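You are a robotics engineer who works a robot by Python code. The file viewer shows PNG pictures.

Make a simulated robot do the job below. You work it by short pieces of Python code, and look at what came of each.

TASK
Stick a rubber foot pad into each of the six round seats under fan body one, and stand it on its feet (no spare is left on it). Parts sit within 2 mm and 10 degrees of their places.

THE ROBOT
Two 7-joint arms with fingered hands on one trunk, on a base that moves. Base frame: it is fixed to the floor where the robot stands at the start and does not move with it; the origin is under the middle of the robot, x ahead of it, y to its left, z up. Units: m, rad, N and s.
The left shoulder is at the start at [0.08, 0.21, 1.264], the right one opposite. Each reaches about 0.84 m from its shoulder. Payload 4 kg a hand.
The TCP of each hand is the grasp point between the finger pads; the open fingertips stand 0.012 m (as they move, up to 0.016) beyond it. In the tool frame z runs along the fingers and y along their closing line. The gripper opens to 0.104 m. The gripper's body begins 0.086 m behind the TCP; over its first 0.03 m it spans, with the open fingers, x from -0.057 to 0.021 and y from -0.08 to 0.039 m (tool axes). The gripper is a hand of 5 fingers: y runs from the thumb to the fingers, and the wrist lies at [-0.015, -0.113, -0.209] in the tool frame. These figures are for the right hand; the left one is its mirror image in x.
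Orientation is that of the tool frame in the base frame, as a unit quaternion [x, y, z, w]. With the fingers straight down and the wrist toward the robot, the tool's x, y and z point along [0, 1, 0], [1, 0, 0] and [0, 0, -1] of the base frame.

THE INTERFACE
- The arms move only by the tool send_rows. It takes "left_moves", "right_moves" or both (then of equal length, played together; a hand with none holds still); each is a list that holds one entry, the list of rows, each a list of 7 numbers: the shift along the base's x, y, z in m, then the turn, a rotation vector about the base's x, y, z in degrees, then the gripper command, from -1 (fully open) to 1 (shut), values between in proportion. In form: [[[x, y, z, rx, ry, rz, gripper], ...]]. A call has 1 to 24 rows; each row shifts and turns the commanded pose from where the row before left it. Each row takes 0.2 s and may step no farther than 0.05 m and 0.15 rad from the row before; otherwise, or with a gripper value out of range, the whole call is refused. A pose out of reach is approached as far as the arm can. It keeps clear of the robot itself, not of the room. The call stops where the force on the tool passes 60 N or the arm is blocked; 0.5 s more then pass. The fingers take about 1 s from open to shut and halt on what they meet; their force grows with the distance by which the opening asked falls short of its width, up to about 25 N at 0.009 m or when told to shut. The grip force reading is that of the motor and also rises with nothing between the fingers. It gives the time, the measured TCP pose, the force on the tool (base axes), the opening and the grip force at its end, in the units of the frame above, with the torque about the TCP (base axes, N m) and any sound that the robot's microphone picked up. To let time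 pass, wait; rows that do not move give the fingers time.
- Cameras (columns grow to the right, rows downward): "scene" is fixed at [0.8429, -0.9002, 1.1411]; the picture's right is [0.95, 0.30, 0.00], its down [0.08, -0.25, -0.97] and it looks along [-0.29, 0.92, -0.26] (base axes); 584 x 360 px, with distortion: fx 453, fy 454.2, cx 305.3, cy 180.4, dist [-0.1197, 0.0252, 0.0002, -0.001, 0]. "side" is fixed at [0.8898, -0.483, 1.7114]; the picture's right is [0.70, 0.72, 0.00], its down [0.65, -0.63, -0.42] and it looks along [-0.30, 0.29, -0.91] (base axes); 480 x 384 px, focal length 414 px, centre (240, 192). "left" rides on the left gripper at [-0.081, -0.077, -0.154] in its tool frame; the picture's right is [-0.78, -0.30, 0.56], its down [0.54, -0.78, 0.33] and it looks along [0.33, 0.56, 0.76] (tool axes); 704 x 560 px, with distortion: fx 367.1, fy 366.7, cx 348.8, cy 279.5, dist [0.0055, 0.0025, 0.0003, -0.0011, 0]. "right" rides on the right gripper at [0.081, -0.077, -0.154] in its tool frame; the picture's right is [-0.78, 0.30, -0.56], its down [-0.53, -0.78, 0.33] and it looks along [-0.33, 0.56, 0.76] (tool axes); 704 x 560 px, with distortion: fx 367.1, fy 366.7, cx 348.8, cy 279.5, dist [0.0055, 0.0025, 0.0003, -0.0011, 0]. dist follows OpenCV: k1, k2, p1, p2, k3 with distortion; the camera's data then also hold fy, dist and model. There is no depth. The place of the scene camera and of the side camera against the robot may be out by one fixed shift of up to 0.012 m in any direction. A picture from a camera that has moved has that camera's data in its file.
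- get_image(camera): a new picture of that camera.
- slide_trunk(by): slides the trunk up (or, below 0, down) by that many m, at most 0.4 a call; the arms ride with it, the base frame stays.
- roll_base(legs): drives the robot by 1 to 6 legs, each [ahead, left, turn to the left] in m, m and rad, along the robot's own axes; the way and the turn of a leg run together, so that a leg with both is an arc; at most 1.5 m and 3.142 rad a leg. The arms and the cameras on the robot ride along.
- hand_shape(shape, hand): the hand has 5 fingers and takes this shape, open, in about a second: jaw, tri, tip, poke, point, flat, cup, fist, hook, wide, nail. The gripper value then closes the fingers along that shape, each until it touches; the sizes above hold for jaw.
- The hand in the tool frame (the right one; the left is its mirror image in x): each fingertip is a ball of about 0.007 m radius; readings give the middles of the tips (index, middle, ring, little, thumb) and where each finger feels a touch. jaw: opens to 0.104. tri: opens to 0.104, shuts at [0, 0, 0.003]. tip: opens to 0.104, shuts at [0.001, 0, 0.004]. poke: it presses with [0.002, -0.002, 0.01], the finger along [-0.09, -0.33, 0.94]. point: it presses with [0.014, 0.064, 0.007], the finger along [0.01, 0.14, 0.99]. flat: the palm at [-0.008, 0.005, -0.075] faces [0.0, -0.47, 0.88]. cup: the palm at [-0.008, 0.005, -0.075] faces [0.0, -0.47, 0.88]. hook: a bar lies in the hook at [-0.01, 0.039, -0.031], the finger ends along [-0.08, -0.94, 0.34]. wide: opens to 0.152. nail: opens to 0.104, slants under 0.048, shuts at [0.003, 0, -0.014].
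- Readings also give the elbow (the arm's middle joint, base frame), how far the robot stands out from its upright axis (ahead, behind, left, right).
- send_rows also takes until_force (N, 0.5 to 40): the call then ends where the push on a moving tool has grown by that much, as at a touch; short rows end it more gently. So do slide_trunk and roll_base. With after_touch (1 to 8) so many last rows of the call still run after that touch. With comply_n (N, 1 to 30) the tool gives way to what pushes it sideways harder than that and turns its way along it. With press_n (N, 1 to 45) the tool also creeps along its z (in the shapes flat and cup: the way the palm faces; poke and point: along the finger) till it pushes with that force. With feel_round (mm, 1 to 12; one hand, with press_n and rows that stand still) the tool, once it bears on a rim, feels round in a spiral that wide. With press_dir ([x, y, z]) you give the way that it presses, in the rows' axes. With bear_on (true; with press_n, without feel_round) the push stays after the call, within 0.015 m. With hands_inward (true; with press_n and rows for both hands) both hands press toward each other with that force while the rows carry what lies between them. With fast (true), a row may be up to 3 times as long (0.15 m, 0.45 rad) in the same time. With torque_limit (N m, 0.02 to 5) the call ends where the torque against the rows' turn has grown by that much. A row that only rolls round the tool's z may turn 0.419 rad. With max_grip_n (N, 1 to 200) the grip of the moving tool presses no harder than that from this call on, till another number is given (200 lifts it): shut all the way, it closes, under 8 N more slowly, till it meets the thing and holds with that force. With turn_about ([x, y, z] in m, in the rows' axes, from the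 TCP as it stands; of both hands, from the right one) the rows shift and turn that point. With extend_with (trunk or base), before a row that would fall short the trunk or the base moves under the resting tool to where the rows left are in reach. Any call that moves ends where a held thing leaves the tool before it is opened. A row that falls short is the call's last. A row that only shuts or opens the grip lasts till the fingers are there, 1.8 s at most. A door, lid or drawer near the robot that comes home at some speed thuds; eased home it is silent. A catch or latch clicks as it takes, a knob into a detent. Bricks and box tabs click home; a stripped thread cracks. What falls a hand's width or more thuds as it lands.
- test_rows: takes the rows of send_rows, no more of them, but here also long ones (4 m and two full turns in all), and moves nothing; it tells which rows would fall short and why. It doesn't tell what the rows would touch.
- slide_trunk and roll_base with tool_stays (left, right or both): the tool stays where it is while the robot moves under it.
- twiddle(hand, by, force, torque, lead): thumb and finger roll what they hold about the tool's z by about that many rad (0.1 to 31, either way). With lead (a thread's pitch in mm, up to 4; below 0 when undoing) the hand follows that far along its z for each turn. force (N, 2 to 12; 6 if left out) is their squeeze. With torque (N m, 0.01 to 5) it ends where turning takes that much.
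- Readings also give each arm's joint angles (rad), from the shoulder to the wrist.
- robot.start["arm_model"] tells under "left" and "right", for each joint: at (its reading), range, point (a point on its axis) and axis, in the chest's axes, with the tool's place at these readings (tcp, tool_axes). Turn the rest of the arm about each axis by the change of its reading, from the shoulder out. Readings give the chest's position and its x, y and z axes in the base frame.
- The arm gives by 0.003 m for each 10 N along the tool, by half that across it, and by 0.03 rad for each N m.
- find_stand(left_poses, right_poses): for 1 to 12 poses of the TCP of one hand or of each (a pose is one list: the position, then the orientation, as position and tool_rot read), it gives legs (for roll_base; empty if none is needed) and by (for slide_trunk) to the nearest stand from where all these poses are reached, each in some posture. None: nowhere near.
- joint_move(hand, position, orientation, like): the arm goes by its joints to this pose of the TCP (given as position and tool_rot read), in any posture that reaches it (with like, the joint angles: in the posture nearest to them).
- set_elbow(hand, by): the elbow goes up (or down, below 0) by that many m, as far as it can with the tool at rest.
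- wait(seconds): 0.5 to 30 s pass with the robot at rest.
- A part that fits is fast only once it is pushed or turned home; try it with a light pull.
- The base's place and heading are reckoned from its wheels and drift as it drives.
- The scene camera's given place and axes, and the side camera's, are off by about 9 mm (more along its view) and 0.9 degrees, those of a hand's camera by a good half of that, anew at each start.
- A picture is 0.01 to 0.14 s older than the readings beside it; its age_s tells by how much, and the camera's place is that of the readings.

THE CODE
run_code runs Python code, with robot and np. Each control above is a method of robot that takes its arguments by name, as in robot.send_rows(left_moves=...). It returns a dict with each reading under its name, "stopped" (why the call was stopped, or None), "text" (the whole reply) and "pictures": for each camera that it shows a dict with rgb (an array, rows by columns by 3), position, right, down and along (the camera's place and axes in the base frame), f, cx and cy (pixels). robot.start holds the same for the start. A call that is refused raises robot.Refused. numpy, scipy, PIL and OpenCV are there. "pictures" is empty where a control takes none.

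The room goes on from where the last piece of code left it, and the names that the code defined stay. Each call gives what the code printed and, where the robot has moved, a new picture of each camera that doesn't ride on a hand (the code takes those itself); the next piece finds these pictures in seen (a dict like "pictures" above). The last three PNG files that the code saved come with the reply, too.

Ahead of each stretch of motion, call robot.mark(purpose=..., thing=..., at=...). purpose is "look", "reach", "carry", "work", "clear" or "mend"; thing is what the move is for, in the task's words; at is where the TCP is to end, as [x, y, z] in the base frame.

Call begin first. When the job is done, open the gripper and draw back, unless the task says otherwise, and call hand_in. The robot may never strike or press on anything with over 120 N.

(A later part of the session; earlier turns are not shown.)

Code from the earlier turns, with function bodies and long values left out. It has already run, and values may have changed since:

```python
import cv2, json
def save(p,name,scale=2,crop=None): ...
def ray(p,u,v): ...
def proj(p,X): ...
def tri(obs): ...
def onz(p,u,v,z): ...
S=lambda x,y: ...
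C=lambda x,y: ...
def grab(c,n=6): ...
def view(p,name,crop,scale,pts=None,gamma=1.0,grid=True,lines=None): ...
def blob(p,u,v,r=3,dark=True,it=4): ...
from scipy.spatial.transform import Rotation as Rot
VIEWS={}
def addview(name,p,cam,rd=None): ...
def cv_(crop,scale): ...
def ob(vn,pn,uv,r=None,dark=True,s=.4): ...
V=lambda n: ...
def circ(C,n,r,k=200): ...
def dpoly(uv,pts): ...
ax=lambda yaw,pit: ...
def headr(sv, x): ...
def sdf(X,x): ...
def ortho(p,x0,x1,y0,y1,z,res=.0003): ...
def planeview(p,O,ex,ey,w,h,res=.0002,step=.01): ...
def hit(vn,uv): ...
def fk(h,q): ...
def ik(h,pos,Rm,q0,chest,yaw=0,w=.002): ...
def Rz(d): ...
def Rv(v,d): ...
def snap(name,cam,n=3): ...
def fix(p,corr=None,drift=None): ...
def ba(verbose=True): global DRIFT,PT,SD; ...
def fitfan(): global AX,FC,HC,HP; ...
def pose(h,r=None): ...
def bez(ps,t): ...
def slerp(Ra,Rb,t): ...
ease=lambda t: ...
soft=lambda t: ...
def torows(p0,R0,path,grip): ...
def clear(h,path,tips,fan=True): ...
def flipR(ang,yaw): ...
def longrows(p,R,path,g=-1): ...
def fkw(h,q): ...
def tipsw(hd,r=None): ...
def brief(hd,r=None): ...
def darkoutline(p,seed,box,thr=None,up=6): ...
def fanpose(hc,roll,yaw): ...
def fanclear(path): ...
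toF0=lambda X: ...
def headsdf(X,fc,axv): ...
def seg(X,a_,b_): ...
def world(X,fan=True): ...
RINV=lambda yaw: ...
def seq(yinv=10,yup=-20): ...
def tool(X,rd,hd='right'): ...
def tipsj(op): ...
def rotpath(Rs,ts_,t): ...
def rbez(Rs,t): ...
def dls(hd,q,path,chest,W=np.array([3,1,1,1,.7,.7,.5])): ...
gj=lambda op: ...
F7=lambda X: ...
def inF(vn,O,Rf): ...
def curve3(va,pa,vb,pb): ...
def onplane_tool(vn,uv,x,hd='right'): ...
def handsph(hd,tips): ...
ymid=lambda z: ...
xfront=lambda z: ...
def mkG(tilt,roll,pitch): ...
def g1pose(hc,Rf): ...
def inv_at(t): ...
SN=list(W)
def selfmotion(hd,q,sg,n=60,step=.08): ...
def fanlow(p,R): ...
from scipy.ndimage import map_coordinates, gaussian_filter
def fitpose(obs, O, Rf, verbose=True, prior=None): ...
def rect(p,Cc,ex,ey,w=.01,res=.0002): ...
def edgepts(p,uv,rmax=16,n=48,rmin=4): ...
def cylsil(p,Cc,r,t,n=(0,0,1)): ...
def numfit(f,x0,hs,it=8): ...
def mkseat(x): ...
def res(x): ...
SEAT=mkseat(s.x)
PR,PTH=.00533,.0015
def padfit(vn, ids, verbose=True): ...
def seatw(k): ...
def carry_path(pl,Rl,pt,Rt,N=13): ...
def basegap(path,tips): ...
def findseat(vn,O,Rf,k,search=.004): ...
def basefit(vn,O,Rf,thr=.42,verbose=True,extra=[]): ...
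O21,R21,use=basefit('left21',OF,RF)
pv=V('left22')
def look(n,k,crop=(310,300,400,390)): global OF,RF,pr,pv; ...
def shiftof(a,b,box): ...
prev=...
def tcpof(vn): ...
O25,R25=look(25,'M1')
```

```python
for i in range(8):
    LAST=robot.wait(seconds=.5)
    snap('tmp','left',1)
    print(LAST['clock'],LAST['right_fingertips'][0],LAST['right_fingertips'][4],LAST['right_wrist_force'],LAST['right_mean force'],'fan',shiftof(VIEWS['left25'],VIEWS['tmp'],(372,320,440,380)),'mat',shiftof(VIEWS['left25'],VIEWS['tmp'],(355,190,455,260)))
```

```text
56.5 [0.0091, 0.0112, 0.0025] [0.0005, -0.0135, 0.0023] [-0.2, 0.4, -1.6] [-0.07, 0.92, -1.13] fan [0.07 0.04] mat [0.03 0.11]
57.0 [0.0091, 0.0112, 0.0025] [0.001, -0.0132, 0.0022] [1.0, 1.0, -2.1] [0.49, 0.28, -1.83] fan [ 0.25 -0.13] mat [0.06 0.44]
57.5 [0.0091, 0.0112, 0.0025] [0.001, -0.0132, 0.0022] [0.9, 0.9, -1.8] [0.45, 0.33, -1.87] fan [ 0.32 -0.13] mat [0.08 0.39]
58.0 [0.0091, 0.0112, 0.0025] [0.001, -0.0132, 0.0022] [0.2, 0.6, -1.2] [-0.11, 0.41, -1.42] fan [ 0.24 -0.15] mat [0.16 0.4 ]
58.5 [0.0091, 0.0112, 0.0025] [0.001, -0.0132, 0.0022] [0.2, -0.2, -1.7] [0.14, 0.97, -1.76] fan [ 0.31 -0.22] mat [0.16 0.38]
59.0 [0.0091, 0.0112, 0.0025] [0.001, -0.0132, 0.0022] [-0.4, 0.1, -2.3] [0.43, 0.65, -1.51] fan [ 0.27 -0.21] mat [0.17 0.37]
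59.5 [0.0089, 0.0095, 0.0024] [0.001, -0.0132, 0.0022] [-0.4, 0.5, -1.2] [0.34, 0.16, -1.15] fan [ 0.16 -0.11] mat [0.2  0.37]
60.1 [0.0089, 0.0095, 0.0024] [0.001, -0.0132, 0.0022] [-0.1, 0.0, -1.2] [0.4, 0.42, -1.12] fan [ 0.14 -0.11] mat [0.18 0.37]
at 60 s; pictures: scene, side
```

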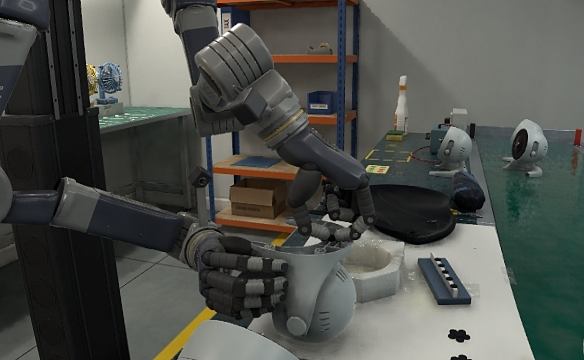

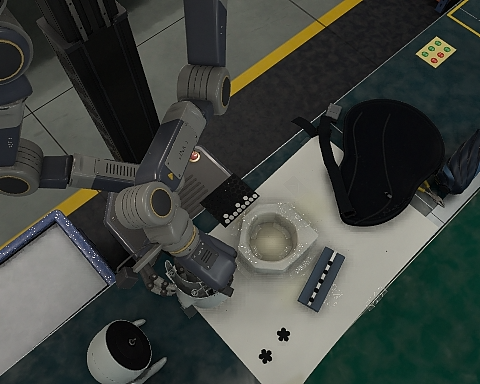

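```python
pl,Rl=pose('left')
d=Rl@np.array([.0027,.0003,0])
robot.mark(purpose='carry',thing='rubber foot pad',at=[float(v) for v in pl+d+[0,0,-.0015]])
rows=[[*map(float,d),0,0,0,1],[0,0,-.0015,0,0,0,1],[0,0,0,0,0,0,1],[0,0,0,0,0,0,1]]
LAST=robot.send_rows(left_moves=[rows])
brief('left');brief('right')
OF,RF=O21,R21
O26,R26=look(26,'M1');print(tcpof('left26')[0])
```

```text
t 60.9 stop None {'position': [0.7323, -0.4102, 0.913], 'tool_rot': [0.605, 0.796, -0.002, 0.002], 'wrist_force': [0.0, -0.1, 3.1], 'mean force': [0.85, -0.71, 2.93], 'ft_torque': [0.0, -0.02, -0.02], 'opening': 0.0041, 'grip_force': 2.7, 'fingertips': [[-0.0044, 0.0072, -0.0134], [0.0078, -0.0031, -0.0539], [0.0247, -0.0057, -0.0601], [0.0362, -0.0064, -0.0666], [-0.0025, -0.0125, -0.0141]], 'touch': [[-0.0043, 0.0052, -0.0071], None, None, None, [-0.0031, -0.0082, -0.007]], 'joint angles': [-0.85, 0.799, -0.182, 0.991, -0.48, -1.569, 1.223], "joints allow a turn about the tool's z of": [2.618, -0.698]} {}
t 60.9 stop None {'position': [0.6837, -0.4619, 0.8959], 'tool_rot': [0.696, 0.009, 0.713, 0.083], 'wrist_force': [0.3, -0.1, -1.0], 'mean force': [0.09, -0.03, -0.98], 'ft_torque': [-0.08, 0.04, 0.01], 'opening': 0.0103, 'grip_force': 25.3, 'fingertips': [[0.0089, 0.0095, 0.0024], [-0.0108, 0.0119, 0.0025], [-0.0266, 0.0099, 0.0001], [-0.0421, 0.0102, -0.0116], [0.001, -0.0132, 0.0022]], 'touch': [[0.0089, 0.0059, 0.0032], [-0.0115, 0.0062, 0.0027], [-0.0267, 0.0056, 0.0032], None, [0.0015, -0.0087, 0.0022]], 'joint angles': [-1.482, -0.267, 0.559, 1.321, 1.651, 1.646, 0.384]} {}
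{'R1': 0.87, 'R2': 0.87, 'M1': 0.2, 'M2': 0.51, 'L2': 0.17, 'L1': 0.62} res px {'R1': [0.1, 0.1], 'R2': [-0.0, -0.2], 'M2': [-0.1, 0.4], 'L1': [-0.0, -0.2]}
M1 [-2.2 -0.5 -6.9] world [ 0.7324 -0.4125  0.9199] [-0.022 -0.018 -1.   ]
[ 0.7327 -0.4099  0.9133]
at 61 s; pictures: scene, side, a.png, b.png, c.png
```

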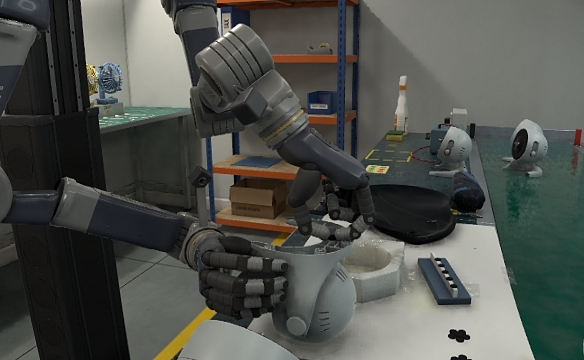

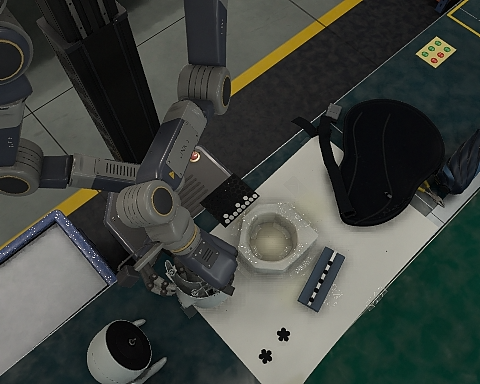

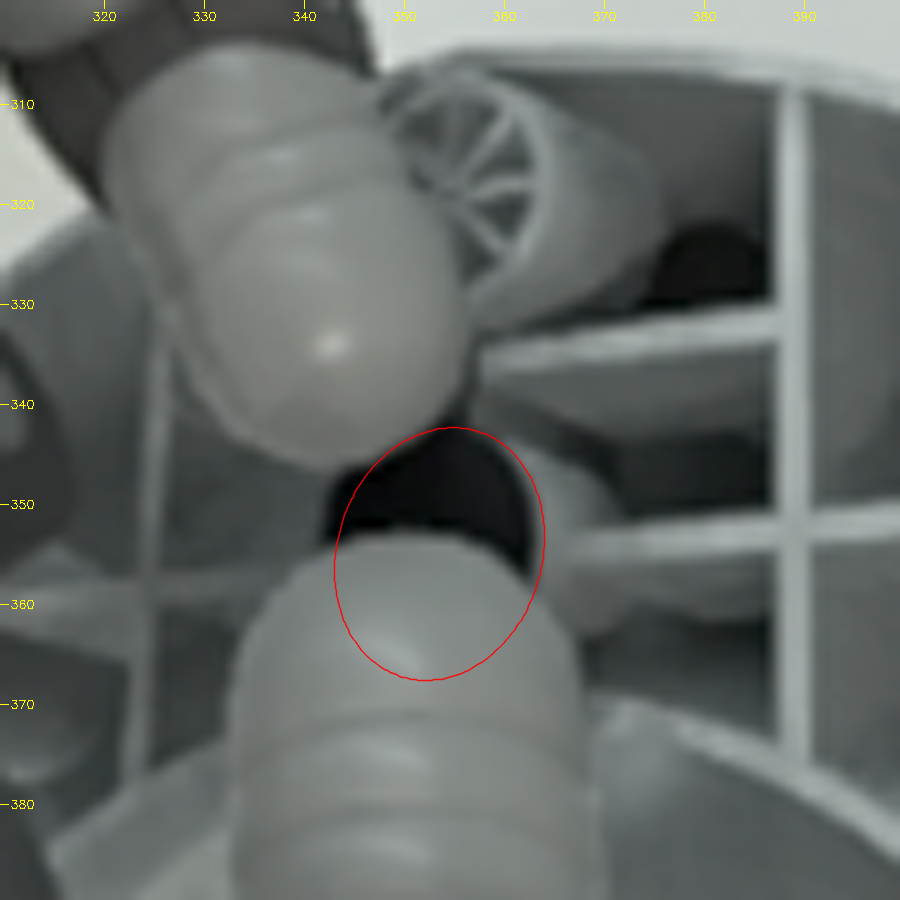

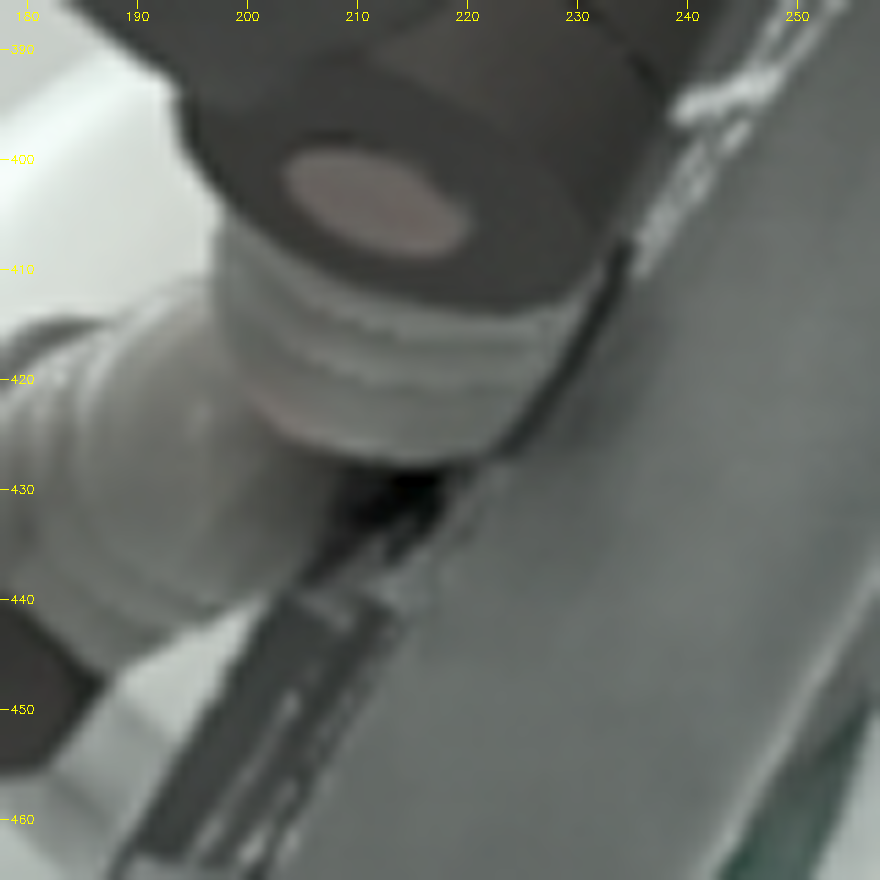

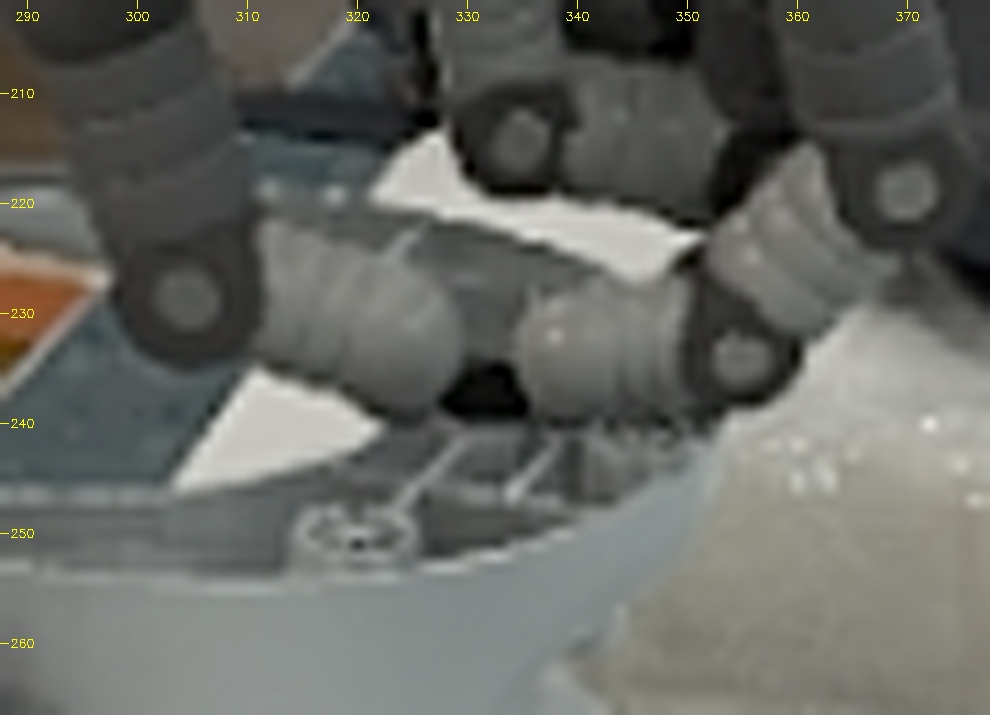

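```python
OF,RF=O26,R26
pl,Rl=pose('left')
robot.mark(purpose='work',thing='rubber foot pad',at=[float(v) for v in pl+[0,0,.004]])
g=gj(.012)
rows=[[0,0,.001,0,0,0,g],[0,0,.0005,0,0,0,g],[0,0,.004,0,0,0,g]]
LAST=robot.send_rows(left_moves=[rows])
brief('left');brief('right')
O27,R27=look(27,'M1');print(tcpof('left27')[0])
```

```text
t 62.0 stop None {'position': [0.7332, -0.4098, 0.9147], 'tool_rot': [0.604, 0.797, -0.003, -0.001], 'wrist_force': [-1.1, 0.0, 0.7], 'ft_torque': [0.01, -0.03, 0.01], 'opening': 0.0126, 'grip_force': 0.0, 'fingertips': [[-0.0031, 0.013, -0.0135], [0.0079, -0.0031, -0.0515], [0.0254, -0.0063, -0.0591], [0.0383, -0.0065, -0.0651], [-0.0018, -0.0148, -0.0155]], 'joint angles': [-0.85, 0.801, -0.182, 0.998, -0.478, -1.578, 1.216], "joints allow a turn about the tool's z of": [2.618, -0.698]} {}
t 62.0 stop None {'position': [0.6837, -0.462, 0.8959], 'tool_rot': [0.696, 0.009, 0.713, 0.083], 'wrist_force': [-0.1, 0.7, -1.1], 'ft_torque': [-0.06, 0.04, 0.02], 'opening': 0.0103, 'grip_force': 24.3, 'fingertips': [[0.0089, 0.0095, 0.0024], [-0.0108, 0.0119, 0.0025], [-0.0266, 0.0099, 0.0001], [-0.0421, 0.0102, -0.0116], [0.001, -0.0132, 0.0022]], 'touch': [[0.0099, 0.0056, 0.003], [-0.0115, 0.0071, 0.0034], [-0.0272, 0.0055, 0.002], None, [0.0011, -0.0091, 0.0025]], 'joint angles': [-1.482, -0.267, 0.557, 1.323, 1.651, 1.646, 0.382]} {}
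{'R1': 0.87, 'R2': 0.86, 'M1': 0.21, 'M2': 0.69, 'L2': 0.26, 'L1': 0.53} res px {'R1': [0.1, 0.1], 'R2': [-0.1, -0.2], 'M2': [-0.0, 0.3], 'L1': [-0.0, -0.2]}
M1 [-2.4 -2.8 -5.1] world [ 0.7312 -0.4129  0.9198] [-0.024 -0.017 -1.   ]
[ 0.7313 -0.4091  0.9157]
at 62 s; pictures: scene, side, a.png, b.png, c.png
```

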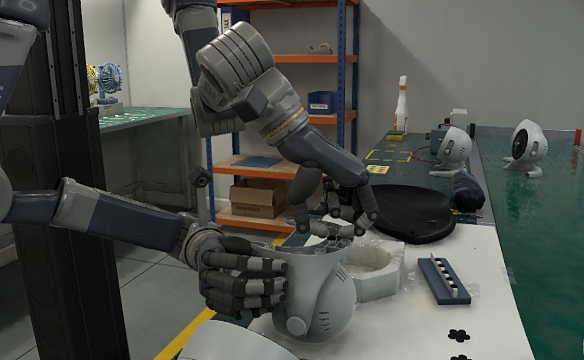

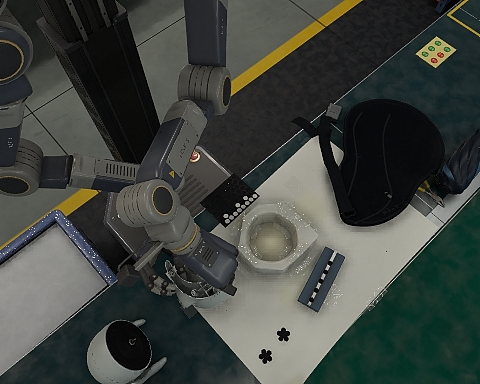

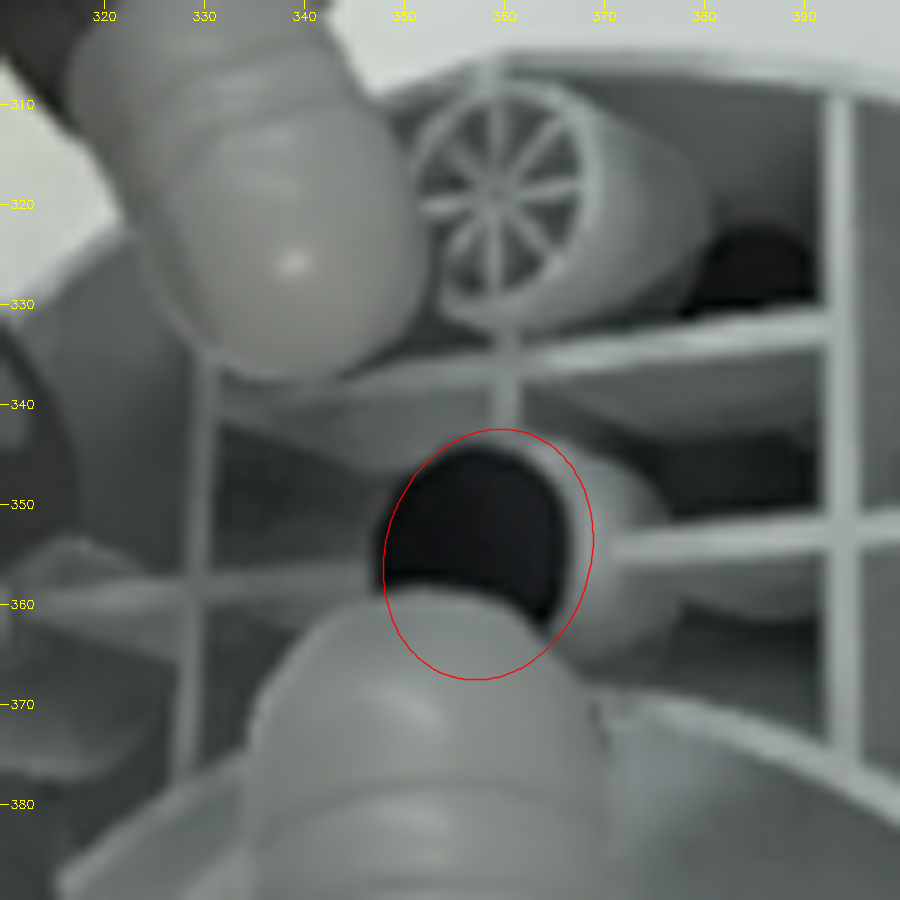

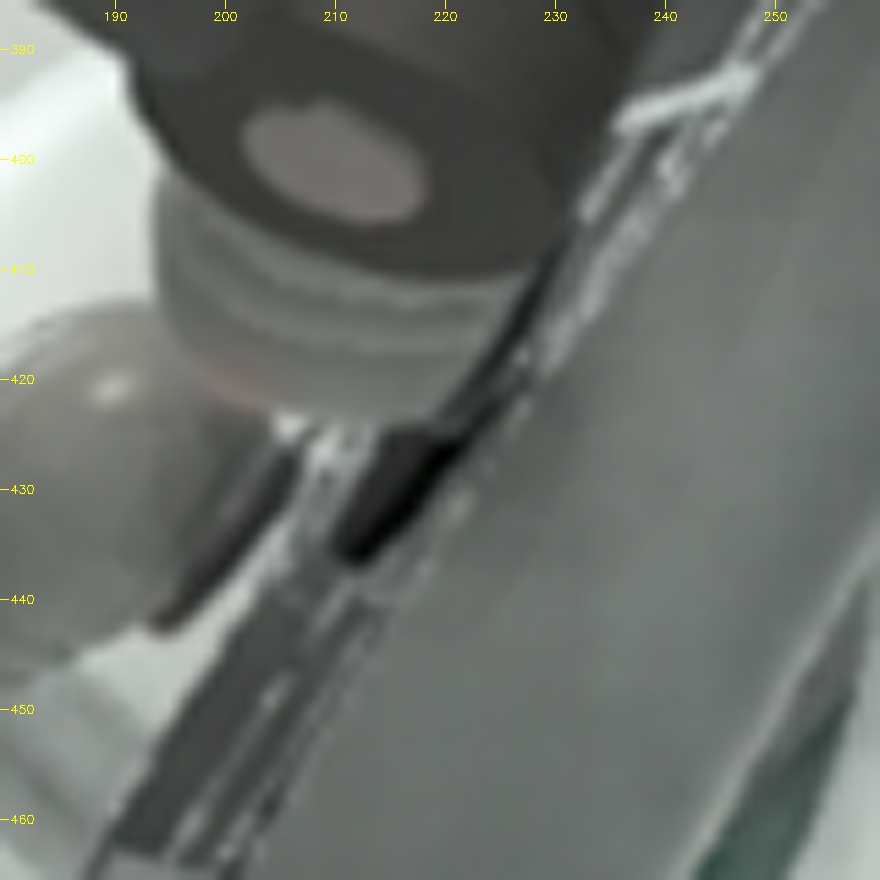

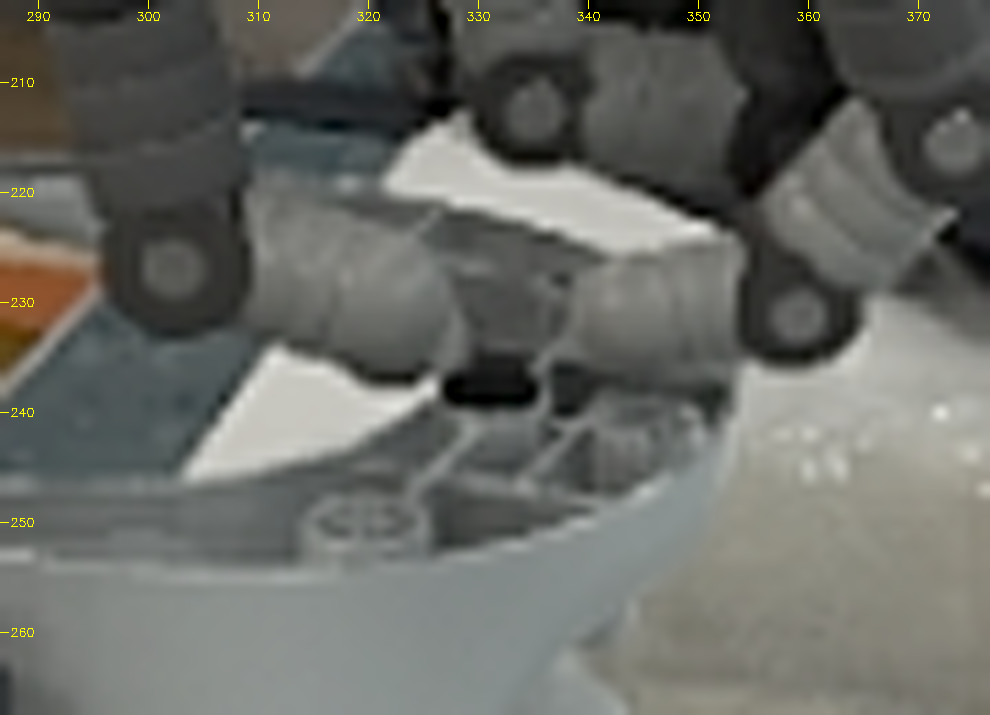

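```python
def padon(vn,O_,R_,k,maxr=7,verbose=True,h=PTH/2):
    # offset (fan x,y) of a pad lying on seat k, from the dark outline; edge points hidden by fingers are dropped
    p=V(vn);S=O_+R_@SEAT[k];n=-R_[:,2];C0=S+n*h
    uv=proj(p,C0)[0];g=gaussian_filter(VIEWS[vn]['rgb'].astype(float).mean(2),1.5)
    u0,v0=uv.astype(int);w=g[v0-6:v0+7,u0-6:u0+7];j,i=np.unravel_index(w.argmin(),w.shape)
    rad=np.abs(cylsil(p,C0,PR,PTH,n)-uv).max()
    m=g[v0-int(rad):v0+int(rad)+1,u0-int(rad):u0+int(rad)+1]<w.min()+12
    jj,ii=np.nonzero(m);c_=(u0-int(rad)+ii.mean(),v0-int(rad)+jj.mean())
    E=edgepts(VIEWS[vn],c_,rad*1.7,n=72,rmin=2)[:,:2]
    best=None
    for dx in np.arange(-.003,.0031,.0004):
        for dy in np.arange(-.003,.0031,.0004):
            r_=dpoly(cylsil(p,C0+R_@[dx,dy,0],PR,PTH,n),E);sc=np.exp(-(r_/.6)**2).sum()
            if best is None or sc>best[0]:best=(sc,dx,dy,r_)
    Ein=E[np.abs(best[3])<1.0]
    x,r_=numfit(lambda x:dpoly(cylsil(p,C0+R_@np.r_[x,0],PR,PTH,n),Ein),best[1:3],[1e-4]*2)
    if verbose:print('pad on',k,'offset mm (fan x,y)',(x*1000).round(2),'n',len(Ein),'/',len(E),'rms',r_.std().round(2))
    return x
off=padon('left27',O27,R27,'M1')
def toolc(X,vn):
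    p,R=tcpof(vn);return (np.array(X)-p)@R
print(toolc(O27+R27@(SEAT['M1']+np.r_[off,0]),'left27')*1000)
pl,Rl=pose('left')
robot.mark(purpose='work',thing='rubber foot pad',at=[float(v) for v in pl+[0,0,-.002]])
rows=[[0,0,.003,0,0,0,gj(.012)],[0,0,0,0,0,0,1],[0,0,-.004,0,0,0,1],[0,0,-.002,0,0,0,1],[0,0,-.001,0,0,0,1],[0,0,0,0,0,0,1],[0,0,0,0,0,0,1]]
LAST=robot.send_rows(left_moves=[rows])
brief('left');brief('right')
OF,RF=O27,R27
O28,R28=look(28,'M1');print(tcpof('left28')[0])
```

```text
pad on M1 offset mm (fan x,y) [0.33 0.38] n 55 / 72 rms 0.17
[-3.1864 -1.3337 -4.0887]
t 64.1 stop None {'position': [0.7335, -0.4108, 0.9139], 'tool_rot': [0.604, 0.797, -0.004, -0.001], 'wrist_force': [0.0, 0.5, 1.7], 'mean force': [0.31, -0.32, 2.29], 'ft_torque': [-0.03, -0.01, -0.01], 'opening': 0.0001, 'grip_force': 2.5, 'fingertips': [[-0.0033, 0.0038, -0.0141], [0.0085, -0.0041, -0.0537], [0.0249, -0.0063, -0.0609], [0.0357, -0.0069, -0.0652], [-0.0027, -0.008, -0.0157]], 'joint angles': [-0.85, 0.801, -0.182, 0.991, -0.478, -1.571, 1.222], "joints allow a turn about the tool's z of": [2.618, -0.698]} {}
t 64.1 stop None {'position': [0.6838, -0.4621, 0.8958], 'tool_rot': [0.697, 0.009, 0.712, 0.083], 'wrist_force': [1.6, 0.1, -1.9], 'mean force': [0.13, 0.04, -1.68], 'ft_torque': [-0.1, 0.07, -0.03], 'opening': 0.0102, 'grip_force': 25.2, 'fingertips': [[0.0089, 0.0095, 0.0024], [-0.0108, 0.0119, 0.0025], [-0.0266, 0.0099, 0.0001], [-0.0421, 0.0102, -0.0116], [0.001, -0.0132, 0.0022]], 'touch': [[0.0085, 0.0062, 0.0036], [-0.0109, 0.0058, 0.0031], [-0.026, 0.0068, 0.0017], None, [0.0012, -0.0087, 0.0025]], 'joint angles': [-1.482, -0.267, 0.559, 1.321, 1.651, 1.646, 0.382]} {}
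{'R1': 0.86, 'R2': 0.88, 'M1': 0.28, 'M2': 0.68, 'L2': 0.15, 'L1': 0.7} res px {'R1': [0.1, 0.1], 'R2': [-0.1, -0.2], 'M2': [-0.0, 0.4], 'L1': [-0.1, -0.2]}
M1 [-2.7 -0.8 -5.2] world [ 0.7335 -0.4136  0.9191] [-0.029 -0.017 -0.999]
[ 0.7336 -0.4098  0.9134]
at 64 s; pictures: scene, side, a.png, b.png, c.png
```

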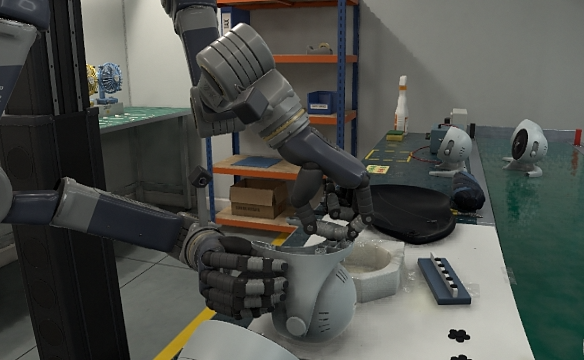

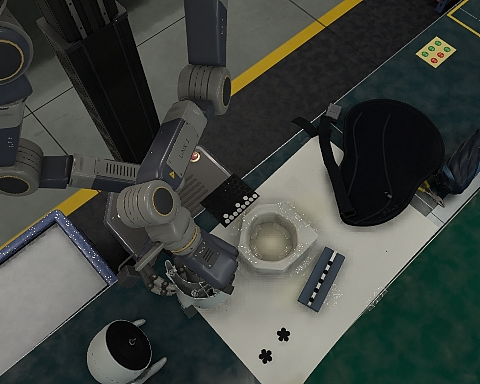

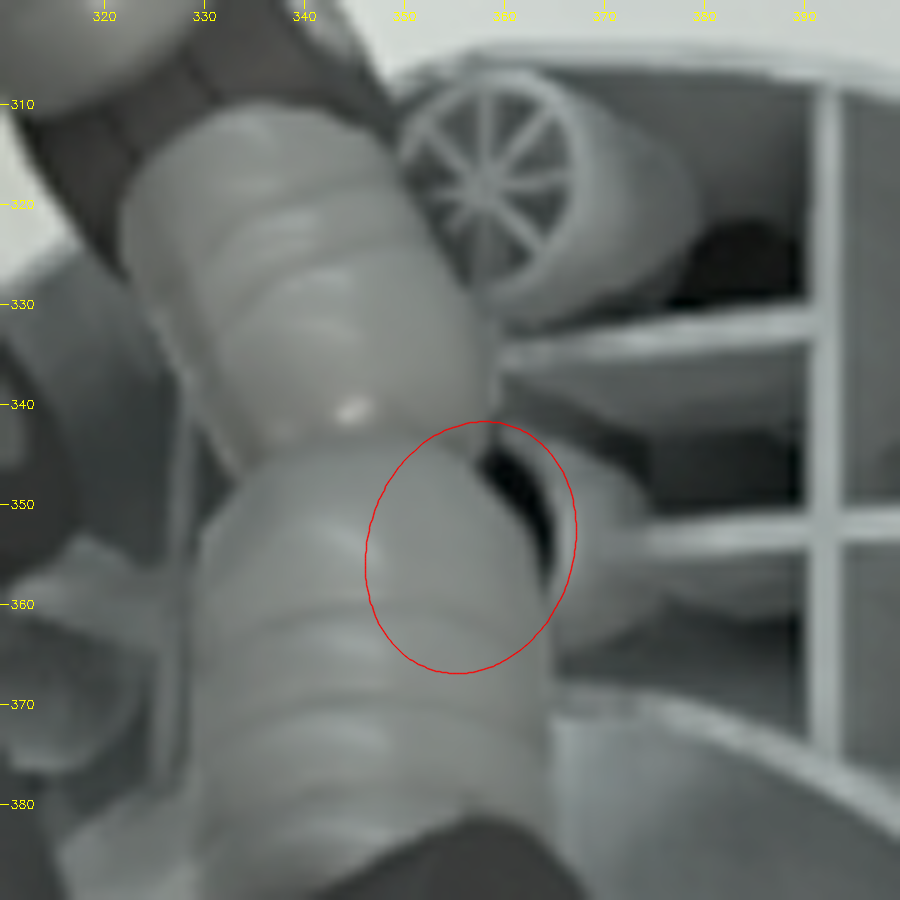

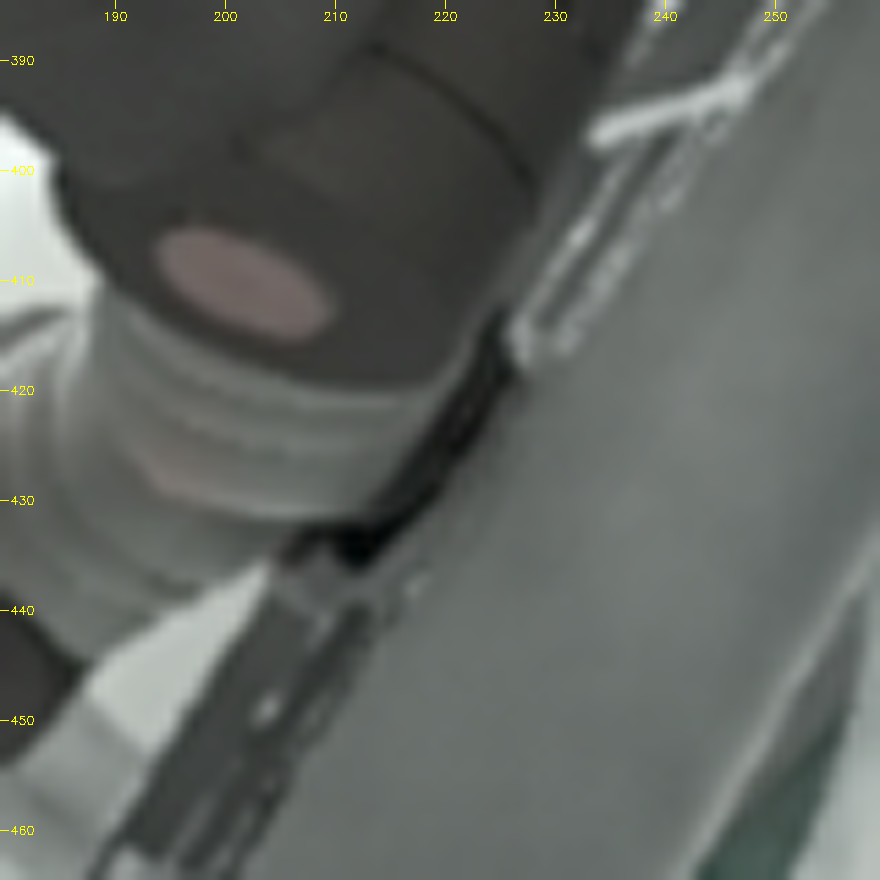

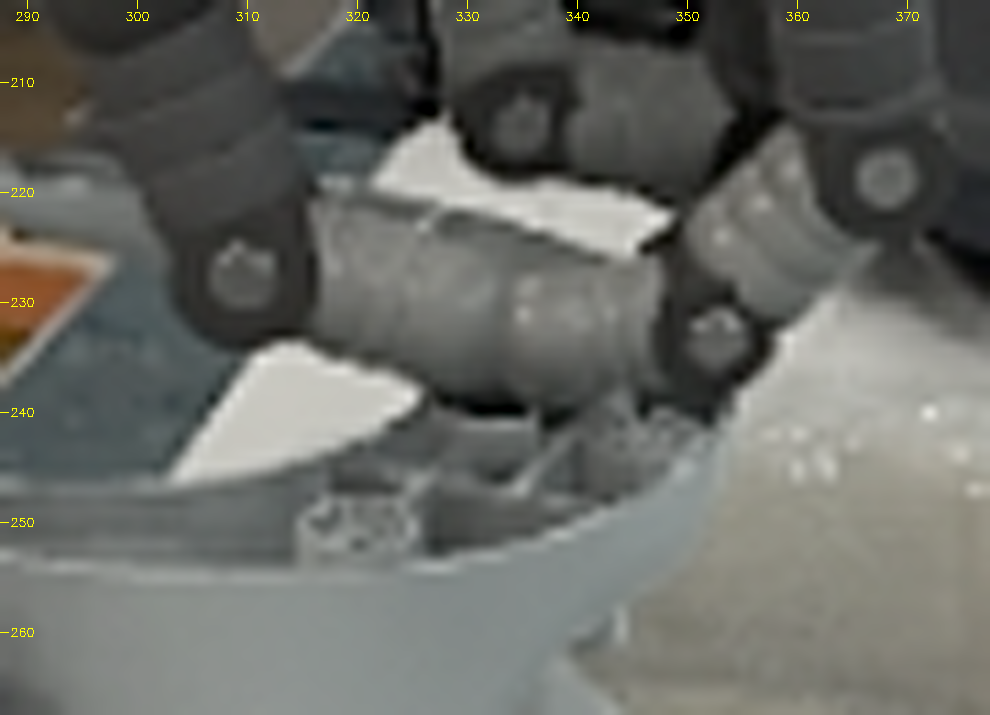

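```python
rows=[[0,0,-.002,0,0,0,1],[0,0,-.002,0,0,0,1],[0,0,0,0,0,0,1],[0,0,0,0,0,0,1],[0,0,0,0,0,0,1]]
LAST=robot.send_rows(left_moves=[rows])
brief('left');brief('right')
OF,RF=O28,R28
O29,R29=look(29,'M1');print(tcpof('left29')[0])
print([l for l in LAST['text'].split('\n') if 'sound' in l or 'heard' in l])
```

```text
t 65.2 stop None {'position': [0.7326, -0.4114, 0.9134], 'tool_rot': [0.604, 0.797, -0.004, 0.003], 'wrist_force': [0.3, -0.6, 8.4], 'mean force': [0.7, -0.07, 8.63], 'ft_torque': [-0.04, 0.01, 0.01], 'opening': 0.0001, 'grip_force': 3.0, 'fingertips': [[-0.0033, 0.0038, -0.0141], [0.0085, -0.0041, -0.0537], [0.0249, -0.0063, -0.0609], [0.0357, -0.0069, -0.0652], [-0.0024, -0.0074, -0.0163]], 'touch': [None, None, None, None, [-0.0015, -0.0041, -0.0109]], 'joint angles': [-0.848, 0.798, -0.182, 0.991, -0.48, -1.562, 1.225], "joints allow a turn about the tool's z of": [2.618, -0.698]} {}
t 65.2 stop None {'position': [0.6836, -0.462, 0.8957], 'tool_rot': [0.697, 0.009, 0.712, 0.084], 'wrist_force': [0.2, -0.2, -1.5], 'mean force': [0.87, -0.47, -2.15], 'ft_torque': [-0.1, 0.1, -0.07], 'opening': 0.0102, 'grip_force': 25.1, 'fingertips': [[0.0089, 0.0095, 0.0024], [-0.011, 0.0106, 0.0027], [-0.0266, 0.0099, 0.0001], [-0.0421, 0.0102, -0.0116], [0.001, -0.0132, 0.0022]], 'touch': [[0.0094, 0.0059, 0.0032], [-0.0106, 0.0058, 0.0031], [-0.0263, 0.0059, 0.0015], None, [0.0008, -0.0094, 0.0021]], 'joint angles': [-1.482, -0.265, 0.559, 1.321, 1.651, 1.646, 0.38]} {}
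{'R1': 0.86, 'R2': 0.87, 'M1': 0.29, 'M2': 0.74, 'L2': 0.15, 'L1': 0.67} res px {'R1': [0.1, 0.1], 'R2': [-0.1, -0.2], 'M2': [-0.1, 0.4], 'L1': [-0.0, -0.2]}
M1 [-3.1 -0.3 -7.6] world [ 0.7331 -0.4144  0.921 ] [-0.037 -0.015 -0.999]
[ 0.7331 -0.4106  0.9146]
[]
at 65 s; pictures: scene, side, a.png, b.png, c.png
```

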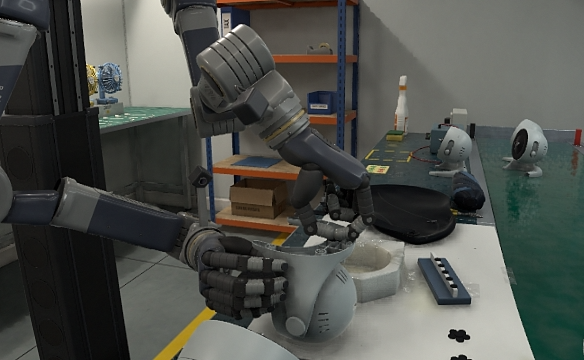

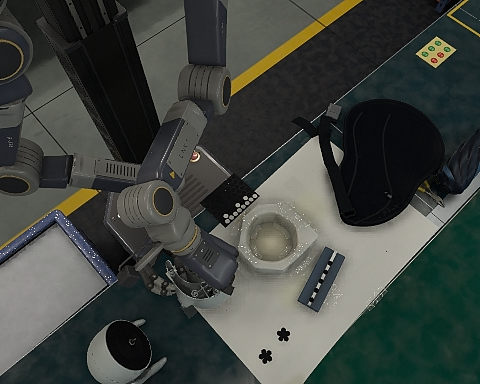

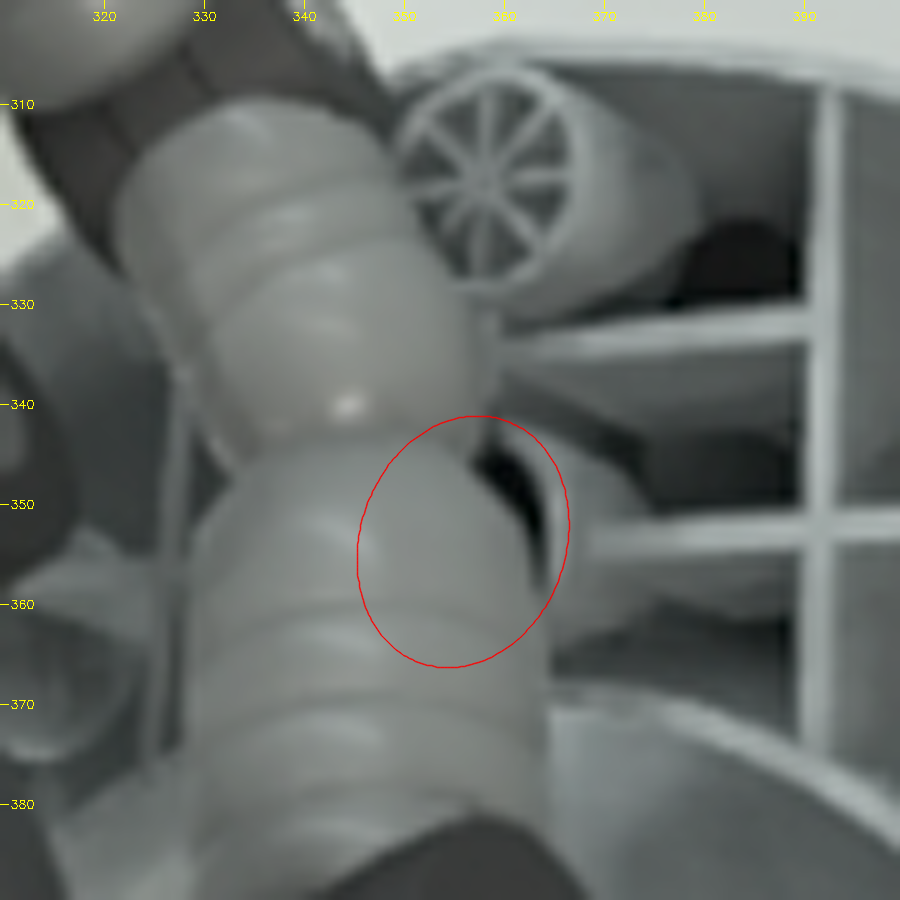

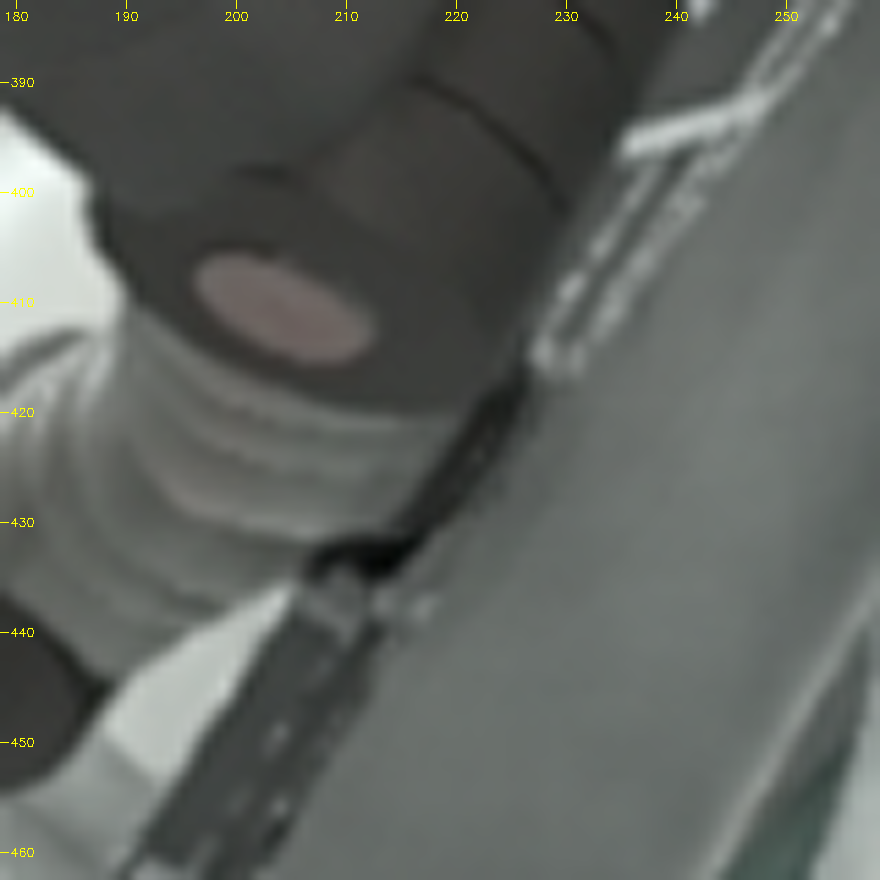

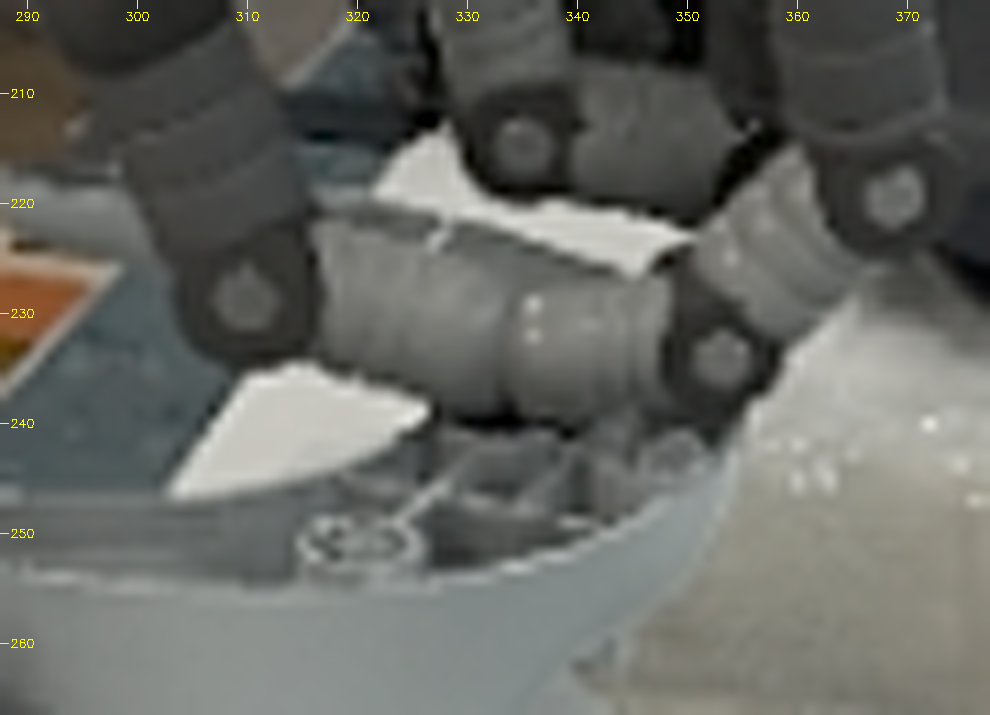

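```python
pl,Rl=pose('left')
robot.mark(purpose='work',thing='rubber foot pad',at=[float(v) for v in pl+[0,0,.003]])
g=gj(.012)
rows=[[0,0,.007,0,0,0,1],[0,0,0,0,0,0,g],[0,0,-.0038,0,0,0,g],[0,0,0,0,0,0,g],[0,0,0,0,0,0,1],[0,0,0,0,0,0,1],[0,0,0,0,0,0,1]]
LAST=robot.send_rows(left_moves=[rows],max_grip_n=3)
brief('left')
OF,RF=O29,R29
O30,R30=look(30,'M1');print(tcpof('left30')[0])
```

```text
t 68.0 stop None {'position': [0.7329, -0.4098, 0.9116], 'tool_rot': [0.605, 0.796, -0.003, -0.001], 'wrist_force': [0.4, -0.2, 3.1], 'mean force': [-0.16, -0.17, 1.93], 'ft_torque': [-0.02, 0.03, 0.01], 'opening': 0.0009, 'grip_force': 2.9, 'fingertips': [[-0.0034, 0.0064, -0.0144], [0.0078, -0.0032, -0.0499], [0.0253, -0.0076, -0.0577], [0.0359, -0.008, -0.0644], [-0.0029, -0.0064, -0.0157]], 'touch': [[-0.0028, 0.0019, -0.0088], None, None, None, [-0.0018, -0.0047, -0.0091]], 'joint angles': [-0.848, 0.798, -0.182, 0.993, -0.478, -1.569, 1.22], "joints allow a turn about the tool's z of": [2.618, -0.698]} {}
{'R1': 0.87, 'R2': 0.86, 'M1': 0.28, 'M2': 0.71, 'L2': 0.12, 'L1': 0.71} res px {'R1': [0.1, 0.1], 'R2': [-0.1, -0.2], 'M2': [-0.1, 0.4], 'L1': [-0.0, -0.2]}
M1 [-2.6 -0.6 -6.7] world [ 0.733  -0.4124  0.9183] [-0.033 -0.016 -0.999]
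[ 0.7328 -0.4079  0.9116]
at 68 s; pictures: scene, side, a.png, b.png, c.png
```

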